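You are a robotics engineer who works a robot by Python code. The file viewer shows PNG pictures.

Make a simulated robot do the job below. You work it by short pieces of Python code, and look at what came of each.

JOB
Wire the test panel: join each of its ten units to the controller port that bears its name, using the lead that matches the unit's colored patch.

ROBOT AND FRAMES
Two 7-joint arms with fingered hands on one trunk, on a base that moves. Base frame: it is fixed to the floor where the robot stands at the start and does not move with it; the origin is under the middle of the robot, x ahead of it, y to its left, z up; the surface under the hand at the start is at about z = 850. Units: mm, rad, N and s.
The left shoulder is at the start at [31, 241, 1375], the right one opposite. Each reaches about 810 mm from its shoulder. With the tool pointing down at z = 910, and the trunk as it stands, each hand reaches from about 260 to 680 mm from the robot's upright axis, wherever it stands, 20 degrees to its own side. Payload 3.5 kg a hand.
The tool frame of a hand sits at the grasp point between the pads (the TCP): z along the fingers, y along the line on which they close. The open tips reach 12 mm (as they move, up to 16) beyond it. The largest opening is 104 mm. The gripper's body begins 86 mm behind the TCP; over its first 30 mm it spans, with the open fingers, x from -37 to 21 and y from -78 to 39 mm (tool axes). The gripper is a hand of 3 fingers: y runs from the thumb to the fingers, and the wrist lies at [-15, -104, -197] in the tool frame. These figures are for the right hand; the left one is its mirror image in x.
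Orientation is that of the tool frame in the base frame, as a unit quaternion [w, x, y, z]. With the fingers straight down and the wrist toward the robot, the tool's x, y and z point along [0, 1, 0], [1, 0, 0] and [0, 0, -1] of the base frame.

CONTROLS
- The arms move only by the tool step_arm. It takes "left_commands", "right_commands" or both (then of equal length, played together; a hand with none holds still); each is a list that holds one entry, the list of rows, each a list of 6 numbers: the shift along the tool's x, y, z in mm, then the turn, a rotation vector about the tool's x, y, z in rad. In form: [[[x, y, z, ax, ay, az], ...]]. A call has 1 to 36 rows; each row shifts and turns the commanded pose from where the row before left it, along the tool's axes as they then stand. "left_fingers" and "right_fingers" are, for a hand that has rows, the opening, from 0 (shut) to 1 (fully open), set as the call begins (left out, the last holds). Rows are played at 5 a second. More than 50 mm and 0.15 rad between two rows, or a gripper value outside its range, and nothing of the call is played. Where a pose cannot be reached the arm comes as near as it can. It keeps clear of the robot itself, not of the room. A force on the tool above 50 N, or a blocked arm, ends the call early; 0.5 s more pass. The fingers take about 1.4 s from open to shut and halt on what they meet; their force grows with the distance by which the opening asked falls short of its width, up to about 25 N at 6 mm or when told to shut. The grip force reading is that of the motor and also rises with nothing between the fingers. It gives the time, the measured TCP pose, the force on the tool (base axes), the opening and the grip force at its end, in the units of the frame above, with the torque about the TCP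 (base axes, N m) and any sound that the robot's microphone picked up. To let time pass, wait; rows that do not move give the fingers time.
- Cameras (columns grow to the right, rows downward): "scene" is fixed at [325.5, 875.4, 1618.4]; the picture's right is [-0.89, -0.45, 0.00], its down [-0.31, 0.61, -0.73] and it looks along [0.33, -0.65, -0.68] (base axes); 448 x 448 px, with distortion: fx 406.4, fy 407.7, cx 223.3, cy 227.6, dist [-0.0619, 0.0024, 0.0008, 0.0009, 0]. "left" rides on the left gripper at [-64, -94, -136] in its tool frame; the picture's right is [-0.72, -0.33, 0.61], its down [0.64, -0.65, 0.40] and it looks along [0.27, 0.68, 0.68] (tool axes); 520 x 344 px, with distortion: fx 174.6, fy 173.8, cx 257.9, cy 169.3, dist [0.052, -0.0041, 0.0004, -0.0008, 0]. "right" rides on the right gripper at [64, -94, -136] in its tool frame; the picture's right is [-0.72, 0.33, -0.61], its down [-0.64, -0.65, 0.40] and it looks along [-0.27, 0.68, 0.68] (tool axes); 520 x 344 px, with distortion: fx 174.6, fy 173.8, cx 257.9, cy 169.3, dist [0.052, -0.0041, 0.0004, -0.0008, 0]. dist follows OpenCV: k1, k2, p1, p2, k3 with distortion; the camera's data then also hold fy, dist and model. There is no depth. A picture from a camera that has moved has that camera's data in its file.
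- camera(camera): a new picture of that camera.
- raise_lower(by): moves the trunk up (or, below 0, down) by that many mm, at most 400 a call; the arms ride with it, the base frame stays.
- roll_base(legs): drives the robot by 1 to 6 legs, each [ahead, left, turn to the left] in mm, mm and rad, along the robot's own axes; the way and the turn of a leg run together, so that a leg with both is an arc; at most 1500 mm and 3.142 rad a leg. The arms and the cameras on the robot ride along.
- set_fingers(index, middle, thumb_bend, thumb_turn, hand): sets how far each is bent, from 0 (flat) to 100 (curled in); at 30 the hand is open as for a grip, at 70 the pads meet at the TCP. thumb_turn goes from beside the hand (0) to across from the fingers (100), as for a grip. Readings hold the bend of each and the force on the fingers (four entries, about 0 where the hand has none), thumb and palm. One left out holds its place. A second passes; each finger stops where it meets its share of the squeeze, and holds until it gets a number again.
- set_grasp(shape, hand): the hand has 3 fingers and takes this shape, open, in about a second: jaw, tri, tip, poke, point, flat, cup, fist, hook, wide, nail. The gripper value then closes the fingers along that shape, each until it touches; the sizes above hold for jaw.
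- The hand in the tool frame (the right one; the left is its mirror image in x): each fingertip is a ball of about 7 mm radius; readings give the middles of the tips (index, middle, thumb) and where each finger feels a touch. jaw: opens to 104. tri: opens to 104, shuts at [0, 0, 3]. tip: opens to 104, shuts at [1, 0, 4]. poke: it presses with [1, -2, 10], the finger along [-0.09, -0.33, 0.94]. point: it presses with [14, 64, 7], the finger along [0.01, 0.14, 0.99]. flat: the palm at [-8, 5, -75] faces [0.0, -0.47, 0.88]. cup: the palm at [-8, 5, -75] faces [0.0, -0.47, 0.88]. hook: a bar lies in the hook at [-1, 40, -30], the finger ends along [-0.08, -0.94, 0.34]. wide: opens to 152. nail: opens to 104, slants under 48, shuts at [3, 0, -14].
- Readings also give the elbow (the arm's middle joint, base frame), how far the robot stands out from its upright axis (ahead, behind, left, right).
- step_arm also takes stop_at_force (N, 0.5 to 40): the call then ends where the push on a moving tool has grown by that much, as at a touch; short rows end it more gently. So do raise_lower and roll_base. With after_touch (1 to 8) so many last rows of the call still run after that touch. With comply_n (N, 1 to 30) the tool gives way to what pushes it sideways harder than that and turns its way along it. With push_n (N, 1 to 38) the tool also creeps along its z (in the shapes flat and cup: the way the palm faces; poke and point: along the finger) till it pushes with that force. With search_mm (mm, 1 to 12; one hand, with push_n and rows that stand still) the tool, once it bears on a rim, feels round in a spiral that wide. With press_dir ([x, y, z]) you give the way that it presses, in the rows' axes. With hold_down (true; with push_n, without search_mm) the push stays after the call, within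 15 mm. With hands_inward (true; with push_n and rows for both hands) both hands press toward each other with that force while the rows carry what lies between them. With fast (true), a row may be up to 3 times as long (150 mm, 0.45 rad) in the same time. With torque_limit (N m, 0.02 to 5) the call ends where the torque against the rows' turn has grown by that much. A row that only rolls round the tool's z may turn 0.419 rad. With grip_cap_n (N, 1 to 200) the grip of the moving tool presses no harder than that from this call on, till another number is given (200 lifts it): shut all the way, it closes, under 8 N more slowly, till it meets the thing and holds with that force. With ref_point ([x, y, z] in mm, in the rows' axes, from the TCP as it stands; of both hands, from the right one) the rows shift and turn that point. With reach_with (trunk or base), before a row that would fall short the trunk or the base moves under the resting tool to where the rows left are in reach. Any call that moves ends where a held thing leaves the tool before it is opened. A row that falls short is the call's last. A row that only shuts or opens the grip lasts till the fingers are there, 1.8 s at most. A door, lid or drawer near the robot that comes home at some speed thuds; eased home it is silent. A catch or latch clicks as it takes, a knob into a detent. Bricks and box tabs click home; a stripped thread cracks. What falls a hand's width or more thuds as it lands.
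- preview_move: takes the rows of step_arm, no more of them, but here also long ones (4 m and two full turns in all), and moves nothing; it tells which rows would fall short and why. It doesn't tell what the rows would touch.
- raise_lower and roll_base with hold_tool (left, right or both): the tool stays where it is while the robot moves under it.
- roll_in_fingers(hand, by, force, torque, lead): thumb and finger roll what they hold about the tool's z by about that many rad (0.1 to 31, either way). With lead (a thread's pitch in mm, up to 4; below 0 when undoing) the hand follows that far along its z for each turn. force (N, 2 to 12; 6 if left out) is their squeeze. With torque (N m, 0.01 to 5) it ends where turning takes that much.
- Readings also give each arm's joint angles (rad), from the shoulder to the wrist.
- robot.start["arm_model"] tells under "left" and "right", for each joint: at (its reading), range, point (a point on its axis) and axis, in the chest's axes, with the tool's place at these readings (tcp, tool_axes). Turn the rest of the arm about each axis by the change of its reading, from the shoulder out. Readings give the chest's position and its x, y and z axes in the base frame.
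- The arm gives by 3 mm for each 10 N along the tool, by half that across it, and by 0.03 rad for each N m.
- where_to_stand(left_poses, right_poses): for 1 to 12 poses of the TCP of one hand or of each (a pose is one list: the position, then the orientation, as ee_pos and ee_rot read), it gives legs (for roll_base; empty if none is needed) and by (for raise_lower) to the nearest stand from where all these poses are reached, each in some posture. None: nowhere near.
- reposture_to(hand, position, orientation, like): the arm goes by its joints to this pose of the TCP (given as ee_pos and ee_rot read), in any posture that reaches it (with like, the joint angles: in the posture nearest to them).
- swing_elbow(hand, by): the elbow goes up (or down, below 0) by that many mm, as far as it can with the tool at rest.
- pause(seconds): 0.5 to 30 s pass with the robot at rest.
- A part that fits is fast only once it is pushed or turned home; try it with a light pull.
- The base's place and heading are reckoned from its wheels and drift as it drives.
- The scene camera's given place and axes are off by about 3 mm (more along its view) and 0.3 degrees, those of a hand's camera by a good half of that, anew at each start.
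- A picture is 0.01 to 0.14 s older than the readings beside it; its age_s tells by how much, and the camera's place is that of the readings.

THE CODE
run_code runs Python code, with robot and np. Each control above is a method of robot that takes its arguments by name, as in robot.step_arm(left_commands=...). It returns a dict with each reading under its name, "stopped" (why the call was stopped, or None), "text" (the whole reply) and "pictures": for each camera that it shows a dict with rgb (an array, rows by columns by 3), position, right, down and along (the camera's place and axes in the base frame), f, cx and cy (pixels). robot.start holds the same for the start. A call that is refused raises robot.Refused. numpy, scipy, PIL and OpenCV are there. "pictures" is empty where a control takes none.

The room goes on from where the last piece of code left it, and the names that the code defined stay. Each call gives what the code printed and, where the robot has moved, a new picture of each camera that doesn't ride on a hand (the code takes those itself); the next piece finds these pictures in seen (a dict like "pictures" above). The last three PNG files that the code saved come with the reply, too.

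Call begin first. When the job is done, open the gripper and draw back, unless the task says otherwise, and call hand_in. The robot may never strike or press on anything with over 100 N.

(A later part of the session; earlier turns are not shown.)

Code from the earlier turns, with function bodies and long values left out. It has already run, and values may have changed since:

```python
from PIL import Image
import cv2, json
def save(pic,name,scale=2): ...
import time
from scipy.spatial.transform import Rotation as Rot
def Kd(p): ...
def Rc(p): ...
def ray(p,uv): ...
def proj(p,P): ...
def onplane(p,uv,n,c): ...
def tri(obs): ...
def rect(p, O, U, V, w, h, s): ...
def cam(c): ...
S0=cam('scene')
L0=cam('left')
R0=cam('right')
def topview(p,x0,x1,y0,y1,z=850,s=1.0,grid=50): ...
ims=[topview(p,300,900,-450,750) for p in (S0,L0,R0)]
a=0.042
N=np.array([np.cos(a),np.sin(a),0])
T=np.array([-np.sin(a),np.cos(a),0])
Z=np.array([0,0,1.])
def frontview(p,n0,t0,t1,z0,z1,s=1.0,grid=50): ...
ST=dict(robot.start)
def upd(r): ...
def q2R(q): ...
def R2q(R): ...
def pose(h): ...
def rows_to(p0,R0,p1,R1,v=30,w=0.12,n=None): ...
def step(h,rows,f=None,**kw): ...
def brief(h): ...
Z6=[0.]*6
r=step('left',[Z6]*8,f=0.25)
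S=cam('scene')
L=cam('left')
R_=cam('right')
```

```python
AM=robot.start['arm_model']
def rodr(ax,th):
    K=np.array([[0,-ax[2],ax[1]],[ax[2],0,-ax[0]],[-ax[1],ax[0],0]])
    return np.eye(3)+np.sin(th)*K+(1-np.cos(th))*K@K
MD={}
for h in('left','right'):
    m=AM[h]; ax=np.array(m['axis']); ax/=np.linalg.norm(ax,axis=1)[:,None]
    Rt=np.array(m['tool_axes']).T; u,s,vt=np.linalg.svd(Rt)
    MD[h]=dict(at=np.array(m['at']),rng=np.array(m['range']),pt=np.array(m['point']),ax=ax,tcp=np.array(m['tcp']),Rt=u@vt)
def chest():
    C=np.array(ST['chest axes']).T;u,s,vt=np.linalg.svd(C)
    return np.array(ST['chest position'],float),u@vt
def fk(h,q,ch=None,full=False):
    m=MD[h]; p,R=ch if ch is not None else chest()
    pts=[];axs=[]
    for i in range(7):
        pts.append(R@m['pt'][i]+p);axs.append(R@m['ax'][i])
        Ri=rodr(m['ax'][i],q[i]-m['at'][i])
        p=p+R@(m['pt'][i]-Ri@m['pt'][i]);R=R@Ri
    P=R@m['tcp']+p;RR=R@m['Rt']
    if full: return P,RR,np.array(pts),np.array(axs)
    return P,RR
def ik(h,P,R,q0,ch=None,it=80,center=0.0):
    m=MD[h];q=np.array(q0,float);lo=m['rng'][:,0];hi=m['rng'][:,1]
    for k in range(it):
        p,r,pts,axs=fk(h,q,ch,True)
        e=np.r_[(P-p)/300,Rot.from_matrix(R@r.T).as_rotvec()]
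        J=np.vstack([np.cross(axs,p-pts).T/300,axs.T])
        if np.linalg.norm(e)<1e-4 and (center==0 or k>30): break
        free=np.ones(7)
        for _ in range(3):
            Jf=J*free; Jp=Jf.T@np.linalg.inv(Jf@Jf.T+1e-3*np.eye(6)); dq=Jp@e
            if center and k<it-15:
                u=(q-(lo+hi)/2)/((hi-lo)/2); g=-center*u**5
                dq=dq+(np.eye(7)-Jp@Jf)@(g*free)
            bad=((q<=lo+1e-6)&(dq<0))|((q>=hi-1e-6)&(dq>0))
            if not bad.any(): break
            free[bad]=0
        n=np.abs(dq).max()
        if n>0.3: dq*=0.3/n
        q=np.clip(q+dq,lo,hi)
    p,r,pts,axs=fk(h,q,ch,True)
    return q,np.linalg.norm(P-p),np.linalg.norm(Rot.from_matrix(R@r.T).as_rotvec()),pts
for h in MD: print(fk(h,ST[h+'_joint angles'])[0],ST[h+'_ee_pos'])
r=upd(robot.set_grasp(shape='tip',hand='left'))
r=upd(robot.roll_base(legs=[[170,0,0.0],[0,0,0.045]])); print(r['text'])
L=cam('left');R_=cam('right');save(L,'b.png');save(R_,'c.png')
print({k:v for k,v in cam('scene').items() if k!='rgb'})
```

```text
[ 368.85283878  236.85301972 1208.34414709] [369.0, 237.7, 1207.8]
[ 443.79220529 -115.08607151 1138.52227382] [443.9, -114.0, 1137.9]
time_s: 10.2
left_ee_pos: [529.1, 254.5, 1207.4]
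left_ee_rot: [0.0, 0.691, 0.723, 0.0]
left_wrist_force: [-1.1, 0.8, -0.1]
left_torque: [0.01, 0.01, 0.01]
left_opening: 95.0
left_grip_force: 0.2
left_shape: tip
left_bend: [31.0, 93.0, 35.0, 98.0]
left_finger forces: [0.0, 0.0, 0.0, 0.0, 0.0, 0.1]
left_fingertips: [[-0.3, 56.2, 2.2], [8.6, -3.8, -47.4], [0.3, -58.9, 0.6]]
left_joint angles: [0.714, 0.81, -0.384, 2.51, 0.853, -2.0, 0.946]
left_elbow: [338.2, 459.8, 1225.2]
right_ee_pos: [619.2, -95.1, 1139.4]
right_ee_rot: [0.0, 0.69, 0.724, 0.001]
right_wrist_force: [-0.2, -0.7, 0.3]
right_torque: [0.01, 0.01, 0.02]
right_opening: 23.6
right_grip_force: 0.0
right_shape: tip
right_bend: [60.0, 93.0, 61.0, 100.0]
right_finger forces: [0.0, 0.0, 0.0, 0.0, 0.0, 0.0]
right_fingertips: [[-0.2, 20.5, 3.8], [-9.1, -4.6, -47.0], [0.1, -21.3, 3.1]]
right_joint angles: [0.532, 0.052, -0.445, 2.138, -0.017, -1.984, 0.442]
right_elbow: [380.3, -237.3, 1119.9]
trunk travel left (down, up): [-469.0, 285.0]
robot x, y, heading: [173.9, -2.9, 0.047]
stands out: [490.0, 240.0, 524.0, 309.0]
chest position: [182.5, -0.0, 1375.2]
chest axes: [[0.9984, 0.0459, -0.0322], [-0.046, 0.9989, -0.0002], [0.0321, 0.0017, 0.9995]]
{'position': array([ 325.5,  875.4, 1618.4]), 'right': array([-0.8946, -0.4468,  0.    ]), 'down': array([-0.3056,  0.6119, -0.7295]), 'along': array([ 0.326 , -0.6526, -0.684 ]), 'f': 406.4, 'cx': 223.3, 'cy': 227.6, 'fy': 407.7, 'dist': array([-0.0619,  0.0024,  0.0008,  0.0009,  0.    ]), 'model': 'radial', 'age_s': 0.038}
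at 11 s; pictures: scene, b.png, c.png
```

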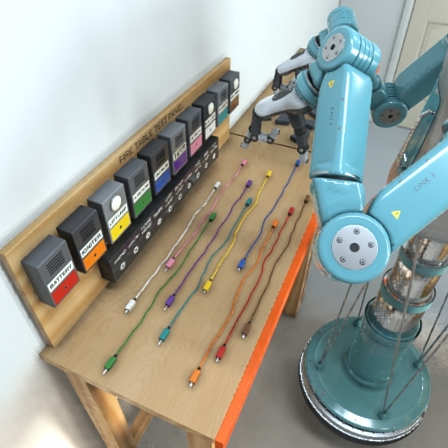

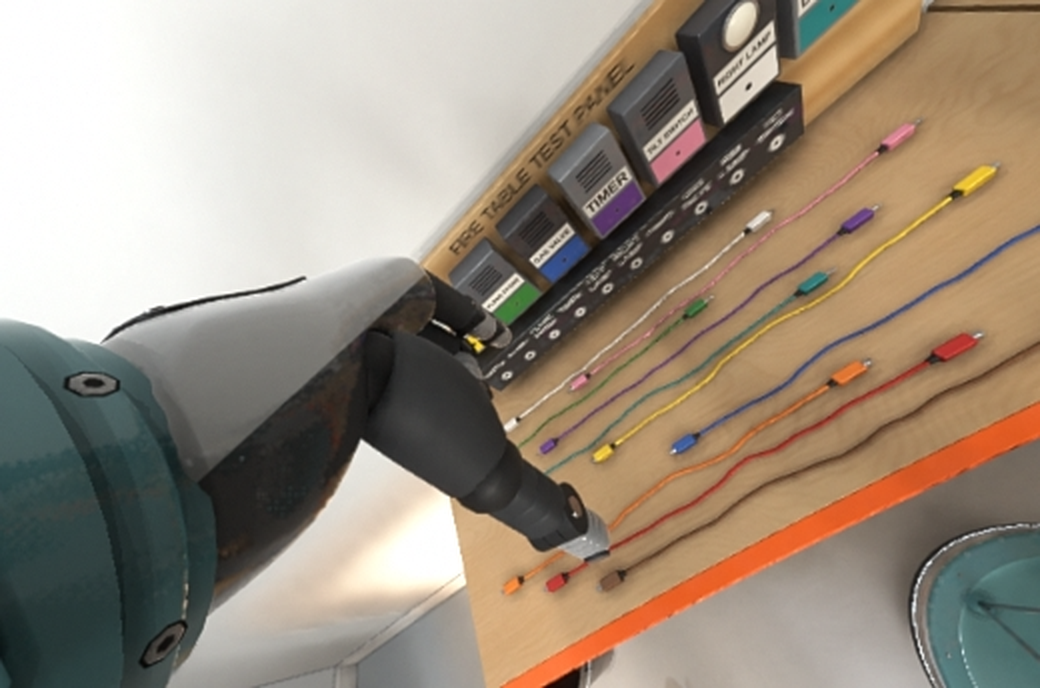

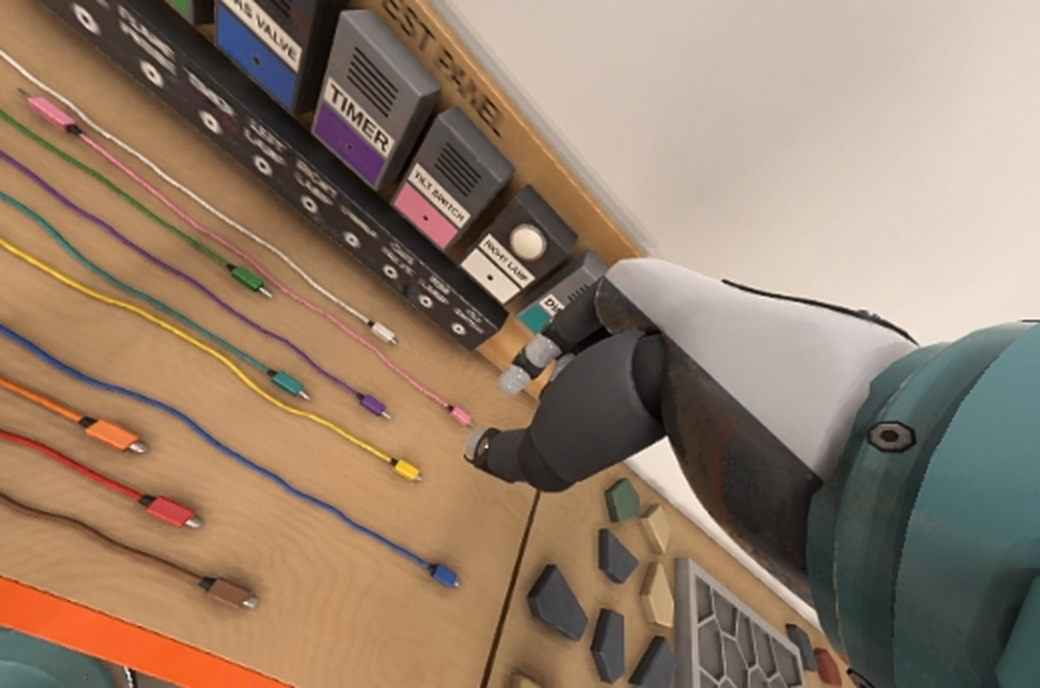

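```python
EX=np.array([1.,0,0]);EY=np.array([0,1.,0])
def Rgrip(D,s,th,lean=0):
    D=np.array(D,float);D/=np.linalg.norm(D)
    z=np.sin(th)*D-np.cos(th)*Z; x=s*(np.cos(th)*D+np.sin(th)*Z); y=np.cross(z,x)
    R=np.c_[x,y,z]
    if lean: R=Rot.from_rotvec(-s*D*lean).as_matrix()@R   # hand leans to the thumb side
    return R
print(Rgrip(EY,1,0,0.2))
def margin(h,q):
    m=MD[h]['rng'];return np.minimum(q-m[:,0],m[:,1]-q)
seeds=[[0.6,0.4,-0.4,1.6,0,-1.0,0.4],[0.6,0.9,-0.4,1.6,1,-1.0,0.0],[0.6,0.4,0.3,1.6,-1,-1.0,0.4],[0.5,0.5,0,1.2,1.5,-0.8,-1]]
def best(h,P,R,ch):
    b=None
    for s in seeds:
        q,ep,er,pts=ik(h,P,R,s,ch,it=45,center=0.1)
        if ep<1 and er<0.01:
            mg=margin(h,q).min()
            if b is None or mg>b[0]: b=(mg,q,pts)
            if mg>0.5: break
    return b
Cp=Rot.from_rotvec([0,0.032,0]).as_matrix()
th=np.radians(38)
t0=time.time()
for zc in (1375,1275):
  for nc in (230,):
    ch=(np.array([nc,0,zc]),Cp)
    print('chest',nc,zc)
    for s in(-1,1):
        for name,n,z,D in(('pick520',520,857,s*EY),('pick790',790,857,s*EY),('port',819,908,EX),('unit',819,1014,EX)):
            out=[]
            for t in range(-600,301,100):
                b=best('right',np.array([n,t,z]),Rgrip(D,s,th),ch)
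                out.append('  -- ' if b is None else '%5.2f'%b[0])
            print(s,name.ljust(8),' '.join(out))
print(time.time()-t0)
```

```text
[[ 0.          0.98006658  0.19866933]
 [ 1.          0.          0.        ]
 [ 0.          0.19866933 -0.98006658]]
chest 230 1375
-1 pick520   0.73  0.74  0.65  0.65  0.59  0.41  0.14   --    --    -- 
-1 pick790    --   0.35  0.69  0.53  0.29   --    --    --    --    -- 
-1 port       --    --    --   0.50  0.79  0.68  0.48   --    --    -- 
-1 unit       --    --   0.66  1.04  1.10  0.93  0.68  0.36   --    -- 
1 pick520    --   0.66  0.83  0.76  0.77  0.72  0.62  0.42  0.20   -- 
1 pick790    --    --    --    --   0.37  0.52  0.25   --    --    -- 
1 port       --   0.55  0.43  0.32  0.20   --    --    --    --    -- 
1 unit      0.75  0.56  0.52  0.39  0.26  0.11   --    --    --    -- 
chest 230 1275
-1 pick520   0.65  0.41  0.28  0.28  0.40  0.31  0.12   --    --    -- 
-1 pick790   0.70  0.99  0.86  0.67  0.54  0.24   --    --    --    -- 
-1 port       --    --   0.63  1.03  1.09  0.92  0.67  0.35   --    -- 
-1 unit       --    --   0.84  1.05  1.07  0.96  0.71  0.42  0.00   -- 
1 pick520    --   0.79  0.61  0.54  0.38  0.33  0.40  0.52  0.29  0.02
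1 pick790    --    --    --   0.86  0.79  0.63  0.52  0.30   --    -- 
1 port      0.75  0.56  0.51  0.38  0.26  0.10   --    --    --    -- 
1 unit      0.77  0.58  0.52  0.41  0.26  0.12  0.00   --    --    -- 
5.1709816455841064
at 11 s; pictures: none, as the robot has not moved
```

```python
def W(n,t,z): return N*n+T*t+Z*z
def goto(h,P,R=None,f=None,v=30,w=0.12,check=True,fix=0,**kw):
    p0,R0=pose(h); R=R0 if R is None else R; P=np.array(P,float)
    rows=rows_to(p0,R0,P,R,v,w)
    if check and len(rows)<=36:
        pv=robot.preview_move(**{h+'_commands':[rows]})
        global PV; PV=pv
    for i in range(0,len(rows),36):
        r=step(h,rows[i:i+36],f,**kw)
        if r['stopped']: print('STOPPED',r['stopped']); return r
    for k in range(fix):
        p0,R0=pose(h)
        if np.linalg.norm(P-p0)<0.3 and np.linalg.norm(Rot.from_matrix(R0.T@R).as_rotvec())<0.004: break
        r=step(h,rows_to(p0,R0,P,R,v,w),f)
    p0,R0=pose(h); e=np.linalg.norm(P-p0); er=np.linalg.norm(Rot.from_matrix(R0.T@R).as_rotvec())
    if e>2 or er>0.02: print('goto error',round(e,1),round(er,3))
    return r
def preview(h,P,R):
    p0,R0=pose(h)
    return robot.preview_move(**{h+'_commands':[rows_to(p0,R0,np.array(P,float),R,45,0.14)]})
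r=upd(robot.roll_base(legs=[[40,130,0]])); print(r['robot x, y, heading'],r['stopped'])
r=upd(robot.raise_lower(by=-100)); print(r['chest position'],r['chest axes'],r['left_ee_pos'],r['right_ee_pos'])
Rs=Rgrip(T,1,0,np.radians(25))
print(preview('right',W(750,-250,940),Rs))
print(preview('left',W(750,500,940),Rs))
```

```text
[202.0, 130.9, 0.044] None
[231.8, 134.3, 1277.4] [[0.996, 0.0443, -0.0771], [-0.0444, 0.999, 0.0001], [0.077, 0.0033, 0.997]] [570.6, 387.3, 1094.0] [652.6, 37.6, 1038.1]
{'stopped': None, 'text': 'every row is in reach\nright fingertips at the last pose, as now bent (base frame): [[779.0, -218.0, 945.0], [736.0, -229.0, 981.0], [741.0, -219.0, 928.0]]', 'every row is in reach': '', 'right fingertips at the last pose, as now bent (base frame)': [[779.0, -218.0, 945.0], [736.0, -229.0, 981.0], [741.0, -219.0, 928.0]], 'pictures': {}}
{'stopped': None, 'text': 'every row is in reach\nleft fingertips at the last pose, as now bent (base frame): [[781.0, 532.0, 960.0], [705.0, 538.0, 979.0], [675.0, 528.0, 913.0]]', 'every row is in reach': '', 'left fingertips at the last pose, as now bent (base frame)': [[781.0, 532.0, 960.0], [705.0, 538.0, 979.0], [675.0, 528.0, 913.0]], 'pictures': {}}
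at 17 s; pictures: scene
```

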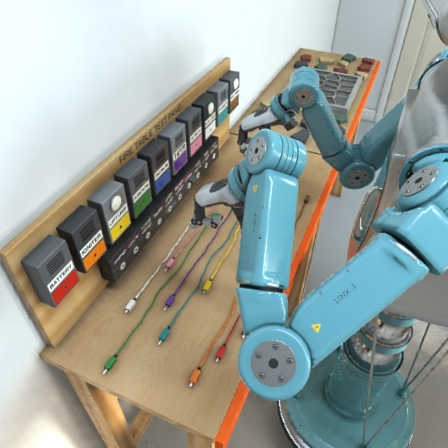

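```python
def snap(h):
    r=robot.camera(camera=h); p=r['pictures'][h]
    p=dict(p); p['hand']=h
    if h!='scene':
        P,R=pose(h); p['P']=P;p['R']=R;p['tips']=np.array(ST[h+'_fingertips'])
    p['base']=list(ST['robot x, y, heading'])
    return p
SUR=[]
step('left',[Z6]*5,f=0.25)
for t in (-290,-200,-100,0,100):
    goto('right',W(745,t,940),Rs); SUR.append(snap('right'))
goto('right',W(620,-200,1060),Rgrip(T,1,0))
SUR.append(snap('right'))
for t in (560,470,380,280,180):
    goto('left',W(745,t,940),Rs); SUR.append(snap('left'))
goto('left',W(620,460,1080),Rgrip(T,1,0))
SUR.append(snap('left'))
def strip(ps,tcs,w=260,s=2.2):
    return np.hstack([frontview(p,833,tc-w/2,tc+w/2,870,1120,s) for p,tc in zip(ps,tcs)])
Image.fromarray(strip(SUR[2::-1],[10,-90,-200])).save('a.png')
Image.fromarray(strip([SUR[8],SUR[9],SUR[4]],[260,160,200])).save('b.png')
Image.fromarray(strip([SUR[6],SUR[7]],[450,360])).save('c.png')
brief('left');brief('right')
```

```text
goto error 4.4 0.006
goto error 3.9 0.003
goto error 2.7 0.005
goto error 4.4 0.007
goto error 6.4 0.01
goto error 3.9 0.004
goto error 3.9 0.004
goto error 3.7 0.003
goto error 3.7 0.003
goto error 2.8 0.002
goto error 5.1 0.005
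left pos [605.0, 486.3, 1081.3] F [0.2, 0.0, -0.2] tq [-0.01, 0.0, 0.0] open 21.7 grip 0.0 stopped None
right pos [629.8, -171.9, 1065.6] F [-0.5, 0.4, -0.1] tq [0.02, -0.01, -0.01] open 23.4 grip 0.0 stopped None
at 43 s; pictures: scene, a.png, b.png, c.png
```

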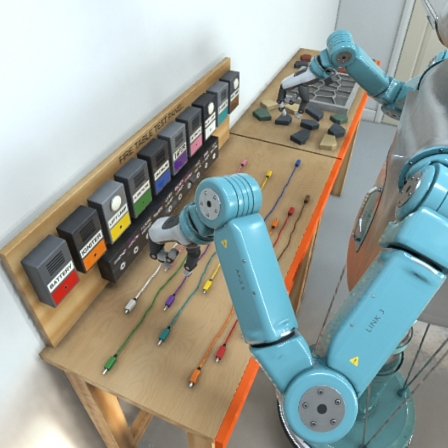

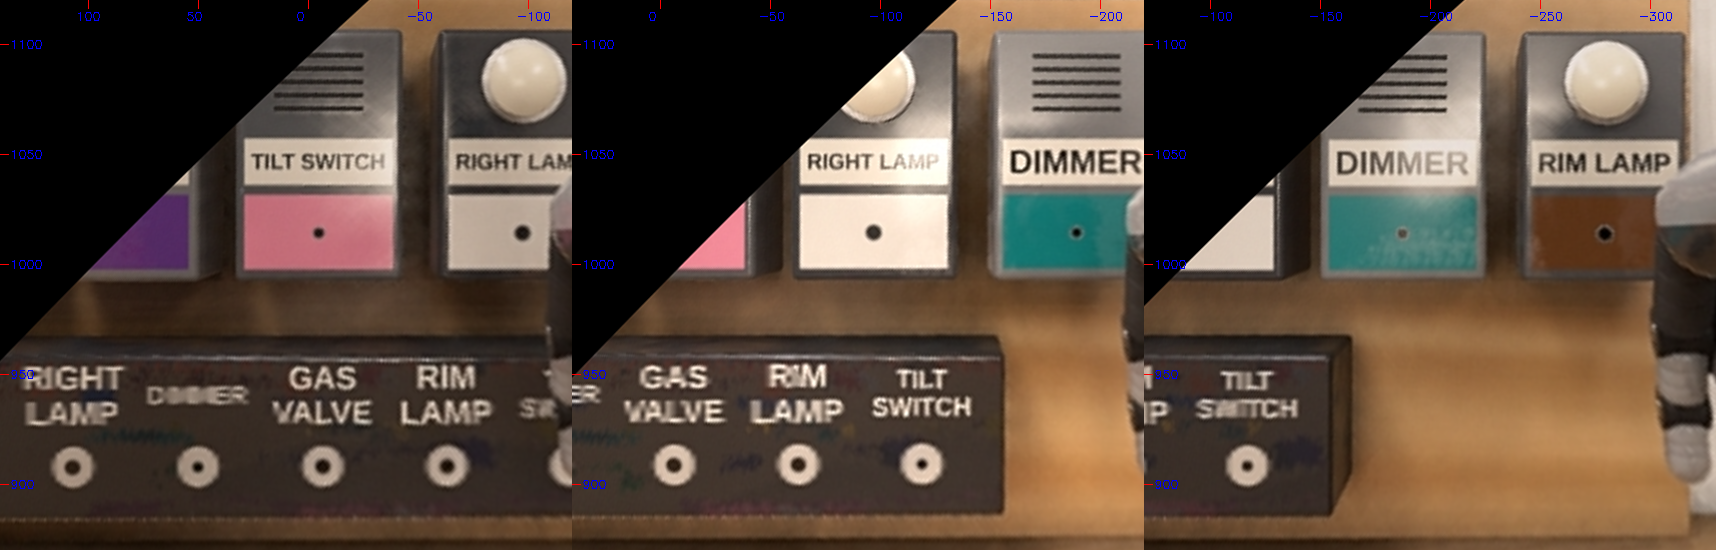

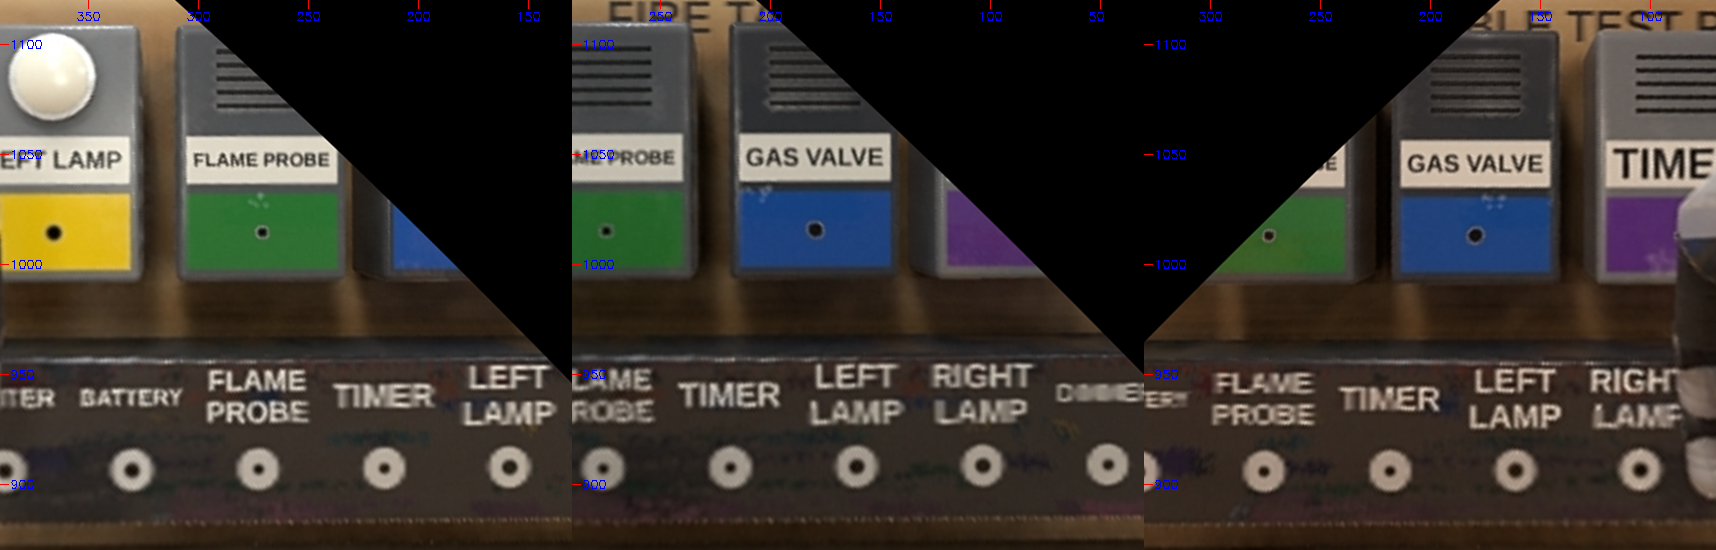

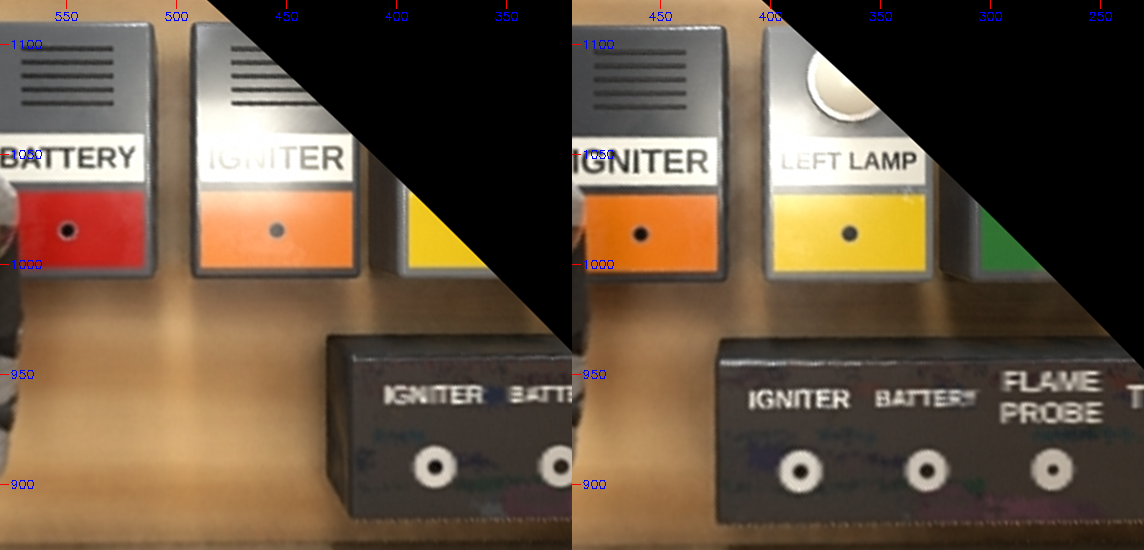

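```python
print('target',W(620,460,1080),ST['left_ee_pos'],ST['chest position'],ST['time_s'])
for i in range(3):
    r=upd(robot.pause(seconds=0.5)); print(r['time_s'],r['left_ee_pos'],r['right_ee_pos'],r['chest position'],r['robot x, y, heading'])
P=W(680,400,1000)
goto('left',P); print(P,ST['time_s'],ST['left_ee_pos'],ST['chest position'])
for i in range(4):
    r=robot.camera(camera='left'); print({k:v for k,v in r.items() if k not in('pictures',)}.keys() if i==0 else '', r['pictures']['left']['position'],r['pictures']['left']['age_s'],r.get('time_s'))
for i in range(3):
    r=upd(robot.pause(seconds=0.5)); print(r['time_s'],r['left_ee_pos'],r['right_ee_pos'],r['chest position'],r['robot x, y, heading'])
```

```text
target [ 600.13891996  485.62668455 1080.        ] [605.0, 486.3, 1081.3] [233.4, 134.0, 1275.4] 42.8
43.3 [605.1, 486.3, 1081.3] [629.7, -171.8, 1065.8] [233.2, 134.1, 1275.4] [202.1, 131.3, 0.044]
43.8 [605.2, 486.3, 1081.3] [629.7, -171.8, 1065.8] [233.2, 134.1, 1275.4] [202.1, 131.3, 0.044]
44.3 [605.2, 486.3, 1081.2] [629.7, -171.8, 1065.8] [233.2, 134.1, 1275.4] [202.1, 131.3, 0.044]
[ 662.60526692  428.19885596 1000.        ] 45.6 [663.7, 427.8, 998.8] [233.0, 134.3, 1275.4]
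dict_keys(['stopped', 'text', 'taken']) [ 572.1  358.1 1133.9] 0.025 None
 [ 572.1  358.1 1133.9] 0.025 None
 [ 572.1  358.1 1133.9] 0.025 None
 [ 572.1  358.1 1133.9] 0.025 None
46.1 [663.6, 427.8, 999.0] [629.6, -171.7, 1065.8] [233.1, 134.2, 1275.4] [202.1, 131.3, 0.044]
46.6 [663.6, 427.8, 998.9] [629.7, -171.7, 1065.8] [233.2, 134.2, 1275.4] [202.1, 131.3, 0.044]
47.1 [663.6, 427.9, 999.0] [629.7, -171.7, 1065.8] [233.2, 134.1, 1275.4] [202.1, 131.3, 0.044]
at 47 s; pictures: scene
```

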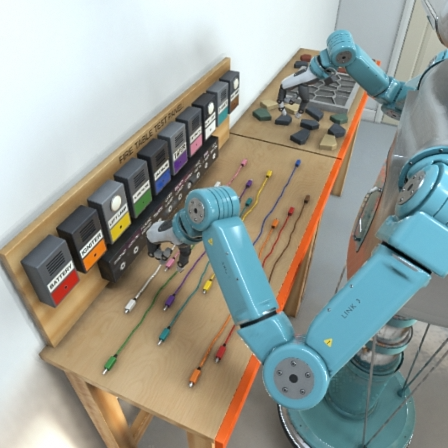

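```python
from scipy.optimize import least_squares
from scipy import ndimage as ndi
COL=['red','orange','yellow','green','blue','purple','pink','white','teal','brown']
PORT=['orange','red','green','purple','yellow','white','teal','blue','brown','pink']
THIN={'green','purple','pink','teal'}
# panel model in its own frame: (n,t,z), n=0 on the socket face
PM=dict(up=91.8,pp=56.0,zu=1014.,zp=908.,dnp=0.,dtp=0.)
def lm_local(pm=None):
    pm=pm or PM; d={}
    for i,c in enumerate(COL): d['U',c]=np.array([0,(4.5-i)*pm['up'],pm['zu']])
    for i,c in enumerate(PORT): d['P',c]=np.array([pm['dnp'],(4.5-i)*pm['pp']+pm['dtp'],pm['zp']])
    return d
PP=np.array([*(W(830,133,0)[:2]),0.042])   # panel pose x,y,yaw in the odometry frame
def axes(pp=None):
    pp=PP if pp is None else pp
    return np.array([np.cos(pp[2]),np.sin(pp[2]),0]),np.array([-np.sin(pp[2]),np.cos(pp[2]),0])
def B(n,t,z,pp=None):
    pp=PP if pp is None else pp; n_,t_=axes(pp)
    return np.array([pp[0],pp[1],0])+n_*n+t_*t+Z*z
def toB(P,pp=None):
    pp=PP if pp is None else pp; n_,t_=axes(pp); d=np.asarray(P,float)-np.array([pp[0],pp[1],0])
    return np.stack([d@n_,d@t_,d@Z],-1)
CAL={'left':np.zeros(6),'right':np.zeros(6),'scene':np.zeros(6)}
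def cal(p,c=None):
    c=CAL[p['hand']] if c is None else c
    q=dict(p); M=Rc(p); M2=Rot.from_rotvec(c[3:]).as_matrix()@M
    q['position']=p['position']+M.T@c[:3]; q['right'],q['down'],q['along']=M2; return q
def subpix(r):
    i,j=np.unravel_index(np.argmax(r),r.shape); di=dj=0
    if 0<i<r.shape[0]-1 and 0<j<r.shape[1]-1:
        di=0.5*(r[i-1,j]-r[i+1,j])/(r[i-1,j]-2*r[i,j]+r[i+1,j]-1e-9); dj=0.5*(r[i,j-1]-r[i,j+1])/(r[i,j-1]-2*r[i,j]+r[i,j+1]-1e-9)
        return i+di,j+dj,r[i,j]
    return i,j,-1
def detect(p,key,srch=8,pp=None,s=3):
    q=cal(p); L=lm_local()[key]; n_,t_=axes(pp); C=B(*L,pp)
    uv=proj(q,C); H_,W_=p['rgb'].shape[:2]
    if not np.isfinite(uv).all() or not(10<uv[0]<W_-10 and 10<uv[1]<H_-10): return None
    v=C-q['position']; dist=np.linalg.norm(v)
    if dist>420 or (v@n_)/dist<0.33: return None
    tr=13 if key[0]=='P' else 8; hw=tr+srch
    im=rect(q,C+t_*hw+Z*hw,-t_,-Z,2*hw+1/s,2*hw+1/s,s).astype(np.float32)
    g=np.arange(-tr*s,tr*s+1)/s; rr=np.hypot(*np.meshgrid(g,g)); rh=2.0 if key[1] in THIN else 3.3
    if key[0]=='P': tm=((rr<9.5)&(rr>rh)).astype(np.float32); I=im.mean(2)
    else:
        tm=(rr<rh).astype(np.float32); med=np.median(im.reshape(-1,3),0); I=np.linalg.norm(im-med,axis=2)
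    tm=cv2.GaussianBlur(tm,(0,0),0.9*s)
    r=cv2.matchTemplate(I,tm,cv2.TM_CCOEFF_NORMED); i,j,sc=subpix(r)
    if sc<0.8: return None
    X=C-t_*(j/s-srch)-Z*(i/s-srch)
    return proj(q,X),sc,toB(X,pp)-L
def detect_all(p,srch=8,pp=None,skip=()):
    o={}
    for k in lm_local():
        if k in skip: continue
        d=detect(p,k,srch,pp)
        if d is not None: o[k]=d
    return o
OBS=[]
for i,p in enumerate(SUR):
    o=detect_all(p); p['det']=o
    print(i,p['hand'],{k[0]+k[1][:3]:tuple(np.round(v[2][1:],1)) for k,v in o.items()}.__repr__().replace('np.float64',''))
```

```text
0 right {'Utea': ((0.4), (0.1)), 'Ubro': ((1.5), (0.4)), 'Pbro': ((0.5), (1.8)), 'Ppin': ((0.7), (2.0))}
1 right {'Uwhi': ((-0.9), (0.6)), 'Utea': ((-0.1), (0.6)), 'Ptea': ((-1.1), (2.1)), 'Pblu': ((-1.0), (2.3)), 'Pbro': ((-0.7), (2.6)), 'Ppin': ((-0.2), (2.8))}
2 right {'Upin': ((-0.4), (0.4)), 'Uwhi': ((0.0), (0.4)), 'Pyel': ((0.6), (1.1)), 'Pwhi': ((0.2), (1.3)), 'Ptea': ((0.1), (1.5)), 'Pblu': ((0.1), (1.7)), 'Pbro': ((0.3), (1.8))}
3 right {'Upur': ((0.5), (0.8)), 'Upin': ((0.5), (0.8)), 'Pgre': ((0.9), (0.5)), 'Ppur': ((1.1), (1.6)), 'Pyel': ((0.8), (1.6)), 'Pwhi': ((0.7), (1.8)), 'Ptea': ((0.8), (2.0)), 'Pblu': ((1.3), (2.2))}
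4 right {'Ublu': ((0.4), (-0.7)), 'Pred': ((1.9), (-0.8)), 'Pgre': ((1.1), (-0.5)), 'Ppur': ((0.6), (-0.3)), 'Pyel': ((0.4), (-0.1)), 'Pwhi': ((0.4), (0.1)), 'Ptea': ((1.0), (-0.1)), 'Pbro': ((1.4), (0.7)), 'Ppin': ((2.4), (1.0))}
5 right {'Upin': ((1.9), (-1.2)), 'Uwhi': ((1.4), (-0.6)), 'Utea': ((1.0), (-0.2))}
6 left {'Ured': ((2.7), (1.3)), 'Uora': ((0.5), (1.5)), 'Pora': ((-1.1), (1.4)), 'Pred': ((-1.4), (1.7))}
7 left {'Uora': ((4.0), (-0.2)), 'Uyel': ((2.0), (0.0)), 'Pora': ((1.6), (-0.6)), 'Pred': ((0.9), (-0.2)), 'Pgre': ((0.5), (0.3)), 'Ppur': ((0.4), (0.7))}
8 left {'Uyel': ((2.6), (0.4)), 'Ugre': ((1.0), (0.8)), 'Pora': ((2.0), (-0.5)), 'Pred': ((1.0), (0.0)), 'Pgre': ((0.3), (0.5)), 'Ppur': ((-0.2), (0.9)), 'Pyel': ((-0.3), (1.3))}
9 left {'Ugre': ((3.2), (1.2)), 'Ublu': ((1.1), (1.9)), 'Pred': ((3.3), (-0.1)), 'Pgre': ((2.3), (0.7)), 'Ppur': ((1.1), (1.2)), 'Pyel': ((0.5), (1.6)), 'Pwhi': ((-0.0), (2.1)), 'Ptea': ((-0.2), (2.5))}
10 left {'Ublu': ((2.9), (0.9)), 'Upur': ((1.6), (1.4)), 'Pora': ((6.9), (-0.7)), 'Pred': ((5.5), (-0.3)), 'Pyel': ((2.0), (1.1)), 'Pwhi': ((1.3), (1.5)), 'Ptea': ((1.1), (2.0)), 'Pblu': ((1.1), (2.3)), 'Pbro': ((1.3), (2.8))}
11 left {'Uora': ((4.1), (-1.4)), 'Uyel': ((2.6), (-0.3)), 'Ugre': ((1.6), (0.3))}
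at 47 s; pictures: none, as the robot has not moved
```

```python
def bundle(groups,verbose=True,fixpm=False):
    # groups: list of (pictures, panel pose guess)
    keys=['up','pp','zu','zp','dnp','dtp']
    x0=np.r_[CAL['left'],CAL['right'],[PM[k] for k in keys],np.concatenate([g[1] for g in groups])]
    def res(x,split=False):
        c={'left':x[:6],'right':x[6:12]}; pm=dict(zip(keys,x[12:18])); L=lm_local(pm); out=[]
        for gi,(ps,_) in enumerate(groups):
            pp=x[18+3*gi:21+3*gi]
            for p in ps:
                if not p['det']: continue
                q=cal(p,c[p['hand']]); ks=list(p['det'])
                uv=proj(q,np.array([B(*L[k],pp) for k in ks]))
                out.append((uv-np.array([p['det'][k][0] for k in ks])))
        if split: return out
        pri=np.r_[x[0:3]/2,x[3:6]/0.004,x[6:9]/2,x[9:12]/0.004]*0.4
        return np.r_[np.concatenate([o.ravel() for o in out]),pri]
    s=least_squares(res,x0,loss='soft_l1',f_scale=0.5,x_scale='jac'); x=s.x
    if verbose:
        print('left',np.round(x[:3],2),np.round(x[3:6],4),'right',np.round(x[6:9],2),np.round(x[9:12],4)); print(dict(zip(keys,np.round(x[12:18],2)))); print(np.round(x[18:],4))
        for o in res(x,True): print(len(o),np.round(o.mean(0),2),np.round(o.std(0),2))
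    return x,keys
x,keys=bundle([(SUR,PP)])
```

```text
left [-0.33 -1.19  0.62] [-0.0009 -0.0034 -0.0042] right [ 0.53 -0.03 -1.66] [-0.0012 -0.0021  0.0011]
{'up': np.float64(91.84), 'pp': np.float64(55.98), 'zu': np.float64(1015.49), 'zp': np.float64(910.34), 'dnp': np.float64(0.58), 'dtp': np.float64(-0.36)}
[8.217778e+02 1.681656e+02 4.930000e-02]
4 [0.66 0.54] [0.39 0.23]
6 [-0.9  -0.17] [0.22 0.27]
7 [-0.21 -0.06] [0.23 0.13]
8 [-0.13  0.41] [0.22 0.43]
9 [ 0.49 -0.41] [0.28 0.17]
3 [0.52 0.21] [0.26 0.09]
4 [-0.19  0.74] [0.07 0.11]
6 [ 0.29 -1.31] [0.31 0.3 ]
7 [-0.43 -0.04] [0.09 0.14]
8 [-0.01  0.33] [0.33 0.34]
9 [0.14 0.01] [0.11 0.09]
3 [ 0.38 -0.15] [0.04 0.02]
at 47 s; pictures: none, as the robot has not moved
```

```python
CAL['left']=x[:6].copy();CAL['right']=x[6:12].copy();PM.update(dict(zip(keys,map(float,x[12:18]))));PP=x[18:21].copy()
def off(p):
    o=detect_all(p); p['det']=o
    return len(o),(np.round(np.mean([v[2][1:] for v in o.values()],0),2) if o else None)
def wait(s=0.5): return upd(robot.pause(seconds=s))
n_,t_=axes();Rs=Rgrip(t_,1,0,np.radians(25))
SUR2=[]
for t in (340,240,140,240,340):
    P=B(-85,t,940); goto('left',P,Rs); p=snap('left'); a1=off(p); e1=pose('left')[0]-P
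    wait(); p=snap('left'); a2=off(p); e2=pose('left')[0]-P; SUR2.append(p)
    wait(); p=snap('left'); a3=off(p)
    print(t,a1,a2,a3,np.round(e1,1),np.round(e2,1),ST['chest position'],ST['robot x, y, heading'])
```

```text
goto error 2.2 0.006
340 (6, array([-1.58, -0.04])) (6, array([-1.53, -0.26])) (6, array([-1.44, -0.24])) [-1.6 -0.3  1.4] [-1.6  0.   0.9] [233.2, 134.2, 1275.4] [202.1, 131.3, 0.044]
goto error 3.2 0.004
240 (8, array([-0.17,  0.89])) (8, array([-0.05,  0.63])) (8, array([-0.13,  0.71])) [-1.8  1.7  2.1] [-0.6  1.9  1.4] [233.2, 134.2, 1275.4] [202.1, 131.3, 0.044]
140 (7, array([-0.37,  1.06])) (7, array([-0.34,  1.05])) (7, array([-0.35,  1.12])) [ 1.3 -0.8  0.3] [ 1.4 -0.9  0.3] [233.2, 134.1, 1275.4] [202.1, 131.3, 0.044]
240 (8, array([-0.1 , -0.31])) (8, array([-0.02, -0.2 ])) (8, array([-0.02, -0.25])) [0.7 1.6 0.6] [0.7 1.3 0.5] [233.2, 134.2, 1275.4] [202.1, 131.3, 0.044]
goto error 4.0 0.003
340 (6, array([ 0.27, -0.79])) (6, array([ 0.23, -0.77])) (6, array([ 0.27, -0.68])) [-3.4 -2.   0.9] [-3.3 -2.2  0.9] [233.1, 134.0, 1274.5] [202.1, 131.3, 0.044]
at 59 s; pictures: scene
```

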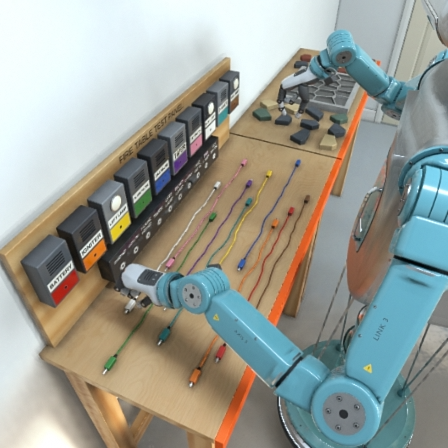

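```python
def shift(h,d,n=1,f=None,**kw):
    p0,R0=pose(h); d=np.array(d,float)
    return step(h,[[*map(float,R0.T@d/n),0.,0.,0.]]*n,f,**kw)
print(ST['left_elbow'],ST['left_joint angles'])
p00=pose('left')[0]; cum=np.zeros(3)
for d in ([0,0,0],[0,0,0],[0,1,0],[0,1,0],[0,1,0],[0,1,0],[0,-1,0],[0,-1,0],[0,-1,0],[0,-1,0],[0,0,1],[0,0,1],[0,0,1],[0,0,-1],[0,0,-1],[0,0,-1],[1,0,0],[1,0,0],[1,0,0],[-3,0,0]):
    shift('left',d); cum+=d; p=snap('left'); print(cum,np.round(pose('left')[0]-p00,1),off(p)[1],ST['time_s'])
```

```text
[271.1, 573.4, 1045.2] [0.11, 0.726, -0.162, 1.916, 0.271, -0.759, 0.525]
[0. 0. 0.] [0. 0. 0.] [ 0.29 -0.69] 58.8
[0. 0. 0.] [0. 0. 0.] [ 0.21 -0.77] 59.1
[0. 1. 0.] [ 2.   0.  -0.1] [ 0.44 -1.28] 59.6
[0. 2. 0.] [ 0.7  2.3 -0.3] [-0.07  0.47] 60.1
[0. 3. 0.] [ 0.9  2.8 -0.8] [ 1.11 -0.25] 60.6
[0. 4. 0.] [ 0.3  5.4 -2.4] [-1.4  -0.43] 61.1
[0. 3. 0.] [ 2.6  4.2 -1.8] [ 0.01 -0.07] 61.6
[0. 2. 0.] [ 2.2  3.2 -2.3] [-0.07 -0.05] 62.0
[0. 1. 0.] [ 2.2  0.3 -2.9] [0.94 0.19] 62.4
[0. 0. 0.] [ 2.6  0.7 -1.5] [0.33 0.67] 62.8
[0. 0. 1.] [ 1.1 -1.1 -1.7] [0.2  0.47] 63.3
[0. 0. 2.] [ 1.2 -1.  -1.5] [0.23 0.55] 63.6
[0. 0. 3.] [ 1.8  0.6 -0.4] [-0.73 -0.49] 64.0
[0. 0. 2.] [ 1.7  0.5 -0.5] [-0.79 -0.51] 64.3
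[0. 0. 1.] [ 1.8 -1.4 -1.5] [ 0.36 -1.56] 64.8
[0. 0. 0.] [ 1.8  1.1 -2. ] [0.25 0.73] 65.3
[1. 0. 0.] [ 3.1 -0.3 -2.1] [-0.73 -0.57] 65.7
[2. 0. 0.] [ 4.3  1.  -3.7] [0.2  0.17] 66.2
[3. 0. 0.] [ 6.2  0.3 -4. ] [-1.48 -0.51] 66.7
[0. 0. 0.] [ 1.7 -0.4 -3. ] [ 0.08 -0.08] 67.3
at 67 s; pictures: scene
```

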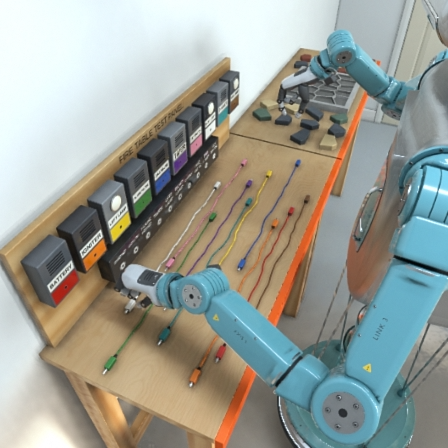

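```python
ref=snap('left'); o0=off(ref)[1]; p00=pose('left')[0]; cum=np.zeros(3)
def offfix(p):
    q=dict(ref); q['rgb']=p['rgb']; return -(off(q)[1]-o0)
for d in ([0,1,0],[0,1,0],[0,1,0],[0,1,0],[0,-1,0],[0,-1,0],[0,-1,0],[0,-1,0],[0,0,1],[0,0,1],[0,0,1],[0,0,-1],[0,0,-1],[0,0,-1],[0,10,0],[0,-10,0],[0,0,10],[0,0,-10],[0,-40,0],[0,40,0]):
    shift('left',d); cum+=d; p=snap('left'); 
    print(cum,np.round(pose('left')[0]-p00,1),np.round(offfix(p),2) if np.abs(cum).max()<7 else '',ST['time_s'])
```

```text
[0. 1. 0.] [ 0.7  1.6 -0.8] [ 1.37 -0.06] 67.7
[0. 2. 0.] [0.5 2.  0. ] [2.01 0.61] 68.4
[0. 3. 0.] [0.3 3.3 0. ] [3.46 0.69] 68.9
[0. 4. 0.] [ 0.1  4.4 -0.4] [4.47 0.9 ] 69.5
[0. 3. 0.] [ 0.7  2.4 -0.2] [ 2.11 -0.31] 70.2
[0. 2. 0.] [ 0.8  2.5 -0.1] [ 2.17 -0.23] 70.5
[0. 1. 0.] [-0.6  0.1 -0.4] [0.64 0.69] 71.0
[0. 0. 0.] [ 0.8 -0.3 -0.2] [-0.25  0.66] 71.5
[0. 0. 1.] [ 2.1 -1.1  1.3] [-0.34  1.61] 72.0
[0. 0. 2.] [ 0.2 -0.3  2.6] [-0.31  2.66] 72.5
[0. 0. 3.] [-1.3 -1.7  2.5] [-0.88  3.74] 73.0
[0. 0. 2.] [-1.  -0.6  2.4] [-0.64  2.39] 73.6
[0. 0. 1.] [-0.8 -0.4  1.5] [-0.1  2.5] 74.1
[0. 0. 0.] [ 0.3 -2.8  0.4] [-0.66  0.74] 74.7
[ 0. 10.  0.] [ 0.3 10.8  1.4]  75.3
[0. 0. 0.] [0.1 0.5 1.1] [-0.05  1.25] 75.9
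[ 0.  0. 10.] [0.8 0.1 9.3]  76.6
[0. 0. 0.] [ 1.2 -0.1  1.4] [0.57 1.29] 77.2
[  0. -40.   0.] [ -1.2 -38.6   0.9]  77.9
[0. 0. 0.] [ 1.5 -1.6  0.9] [-0.94  1.61] 78.6
at 79 s; pictures: scene
```

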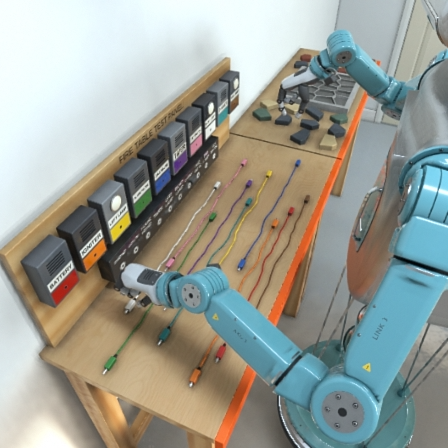

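```python
def label(im,a1,b1,s,grid,lines=False):
    im=np.ascontiguousarray(im); H_,W_=im.shape[:2]
    for x in np.arange(np.floor(b1/grid)*grid,b1-H_/s,-grid):
        r=int(round((b1-x)*s)); cv2.line(im,(0,r),(8,r),(255,0,0),1); cv2.putText(im,str(int(x)),(10,r+4),0,0.4,(0,0,255),1)
    for y in np.arange(np.floor(a1/grid)*grid,a1-W_/s,-grid):
        c=int(round((a1-y)*s)); cv2.line(im,(c,0),(c,8),(255,0,0),1); cv2.putText(im,str(int(y)),(c-12,20),0,0.4,(0,0,255),1)
    return im
def topB(p,n0,n1,t0,t1,z=857,s=2,grid=20,pp=None):
    n_,t_=axes(pp); im=rect(cal(p),B(n1,t1,z,pp),-t_,-n_,t1-t0,n1-n0,s)
    return label(im,t1,n1,s,grid) if grid else im
def frontB(p,t0,t1,z0,z1,n=0,s=2,grid=20,pp=None):
    n_,t_=axes(pp); im=rect(cal(p),B(n,t1,z1,pp),-t_,-Z,t1-t0,z1-z0,s)
    return label(im,t1,z1,s,grid) if grid else im
def sv(im,name): Image.fromarray(np.ascontiguousarray(im)).save(name)
sv(np.vstack([topB(SUR[i],-130,-10,-280,-100,s=4) for i in (1,5)]),'a.png')
sv(np.vstack([topB(SUR[i],-130,-10,220,400,s=4) for i in (7,11)]),'b.png')
save(SUR[2],'c.png')
```

```text
at 79 s; pictures: a.png, b.png, c.png
```

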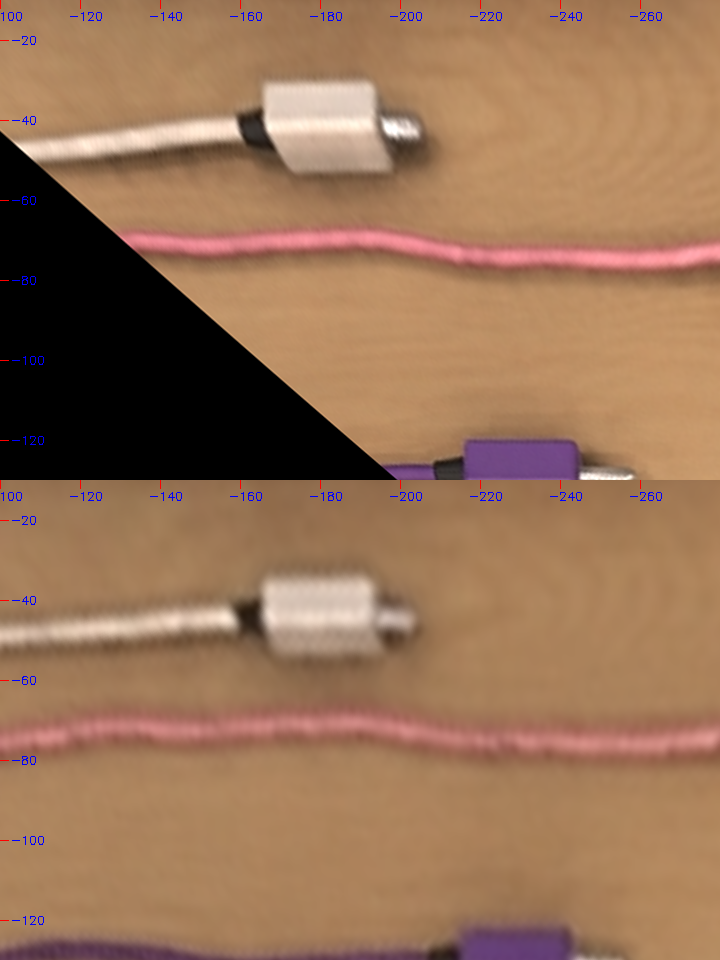

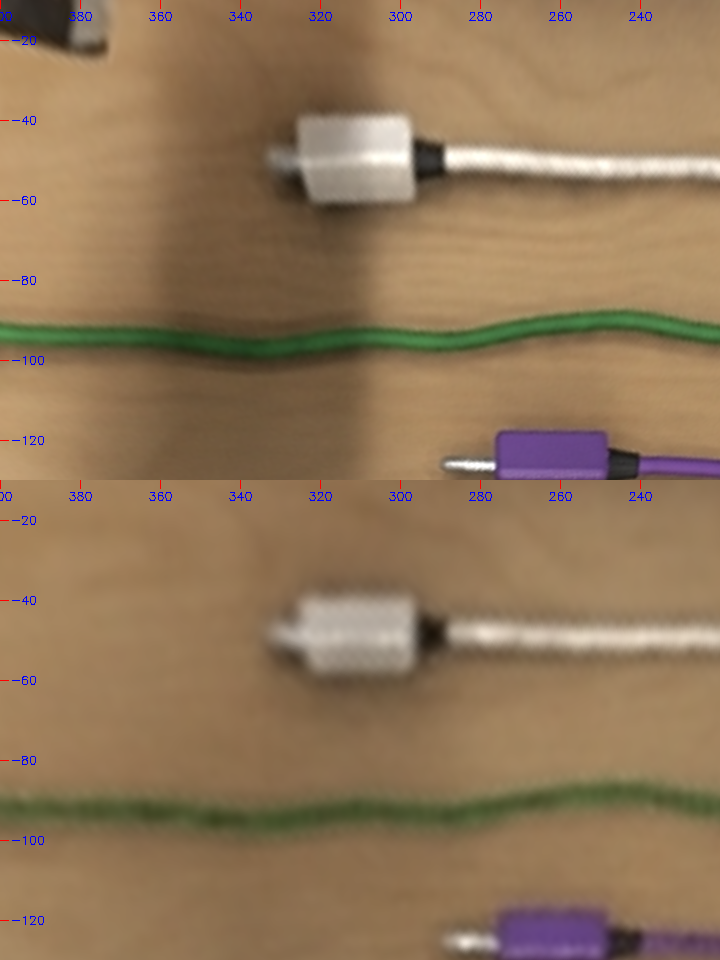

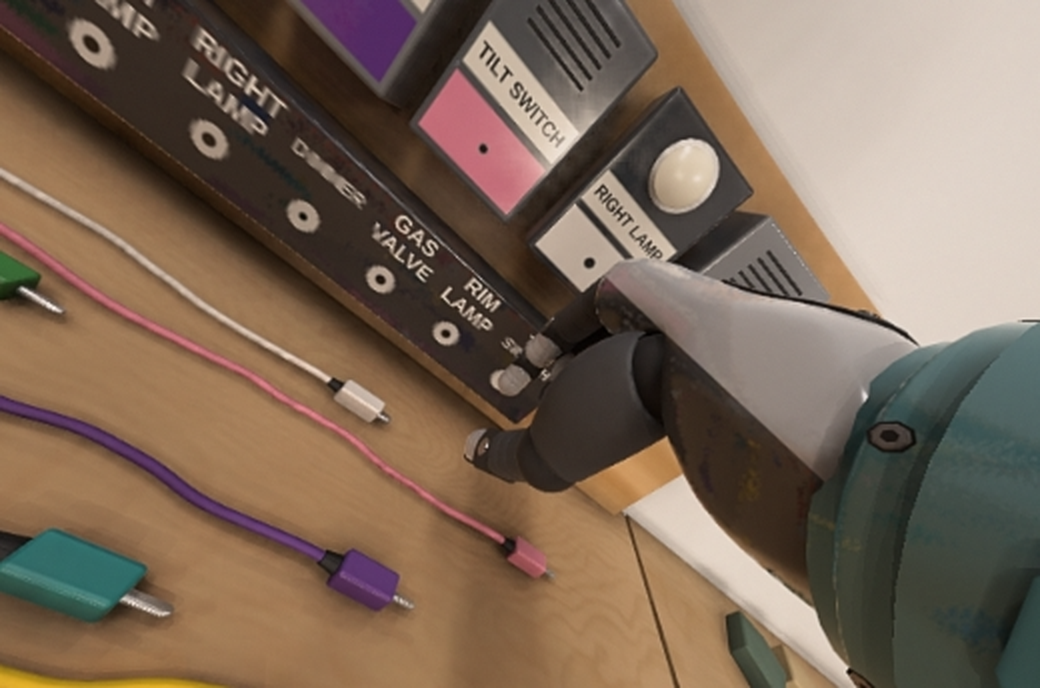

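```python
n_,t_=axes()
goto('left',B(-230,330,1080),Rgrip(t_,1,0))
goto('right',B(-191,-228,960),Rgrip(t_,1,0))
goto('right',B(-191,-228,895),Rgrip(t_,1,0)); wait(); A1=snap('right')
goto('right',B(-130,-228,930),Rgrip(t_,1,0,np.radians(20)))
goto('right',B(-70,-228,890),Rgrip(t_,1,0,np.radians(40))); wait(); A2=snap('right')
print(toB(A1['position']),toB(A2['position']),toB(ST['right_elbow']))
sv(np.hstack([topB(A1,-330,-240,-210,-120,z=856,s=6,grid=10),topB(A1,-180,-90,-270,-130,z=856,s=6,grid=10)]),'a.png')
sv(topB(A2,-180,-90,-270,-130,z=856,s=6,grid=10),'b.png')
save(A2,'c.png')
```

```text
goto error 3.0 0.005
goto error 3.3 0.004
goto error 2.6 0.003
goto error 2.6 0.002
goto error 2.3 0.004
[-283.77276444 -165.38205839 1032.3       ] [-228.55869148 -162.39941751  935.3       ] [-541.37522857 -333.59163147  986.5       ]
at 86 s; pictures: scene, a.png, b.png, c.png
```

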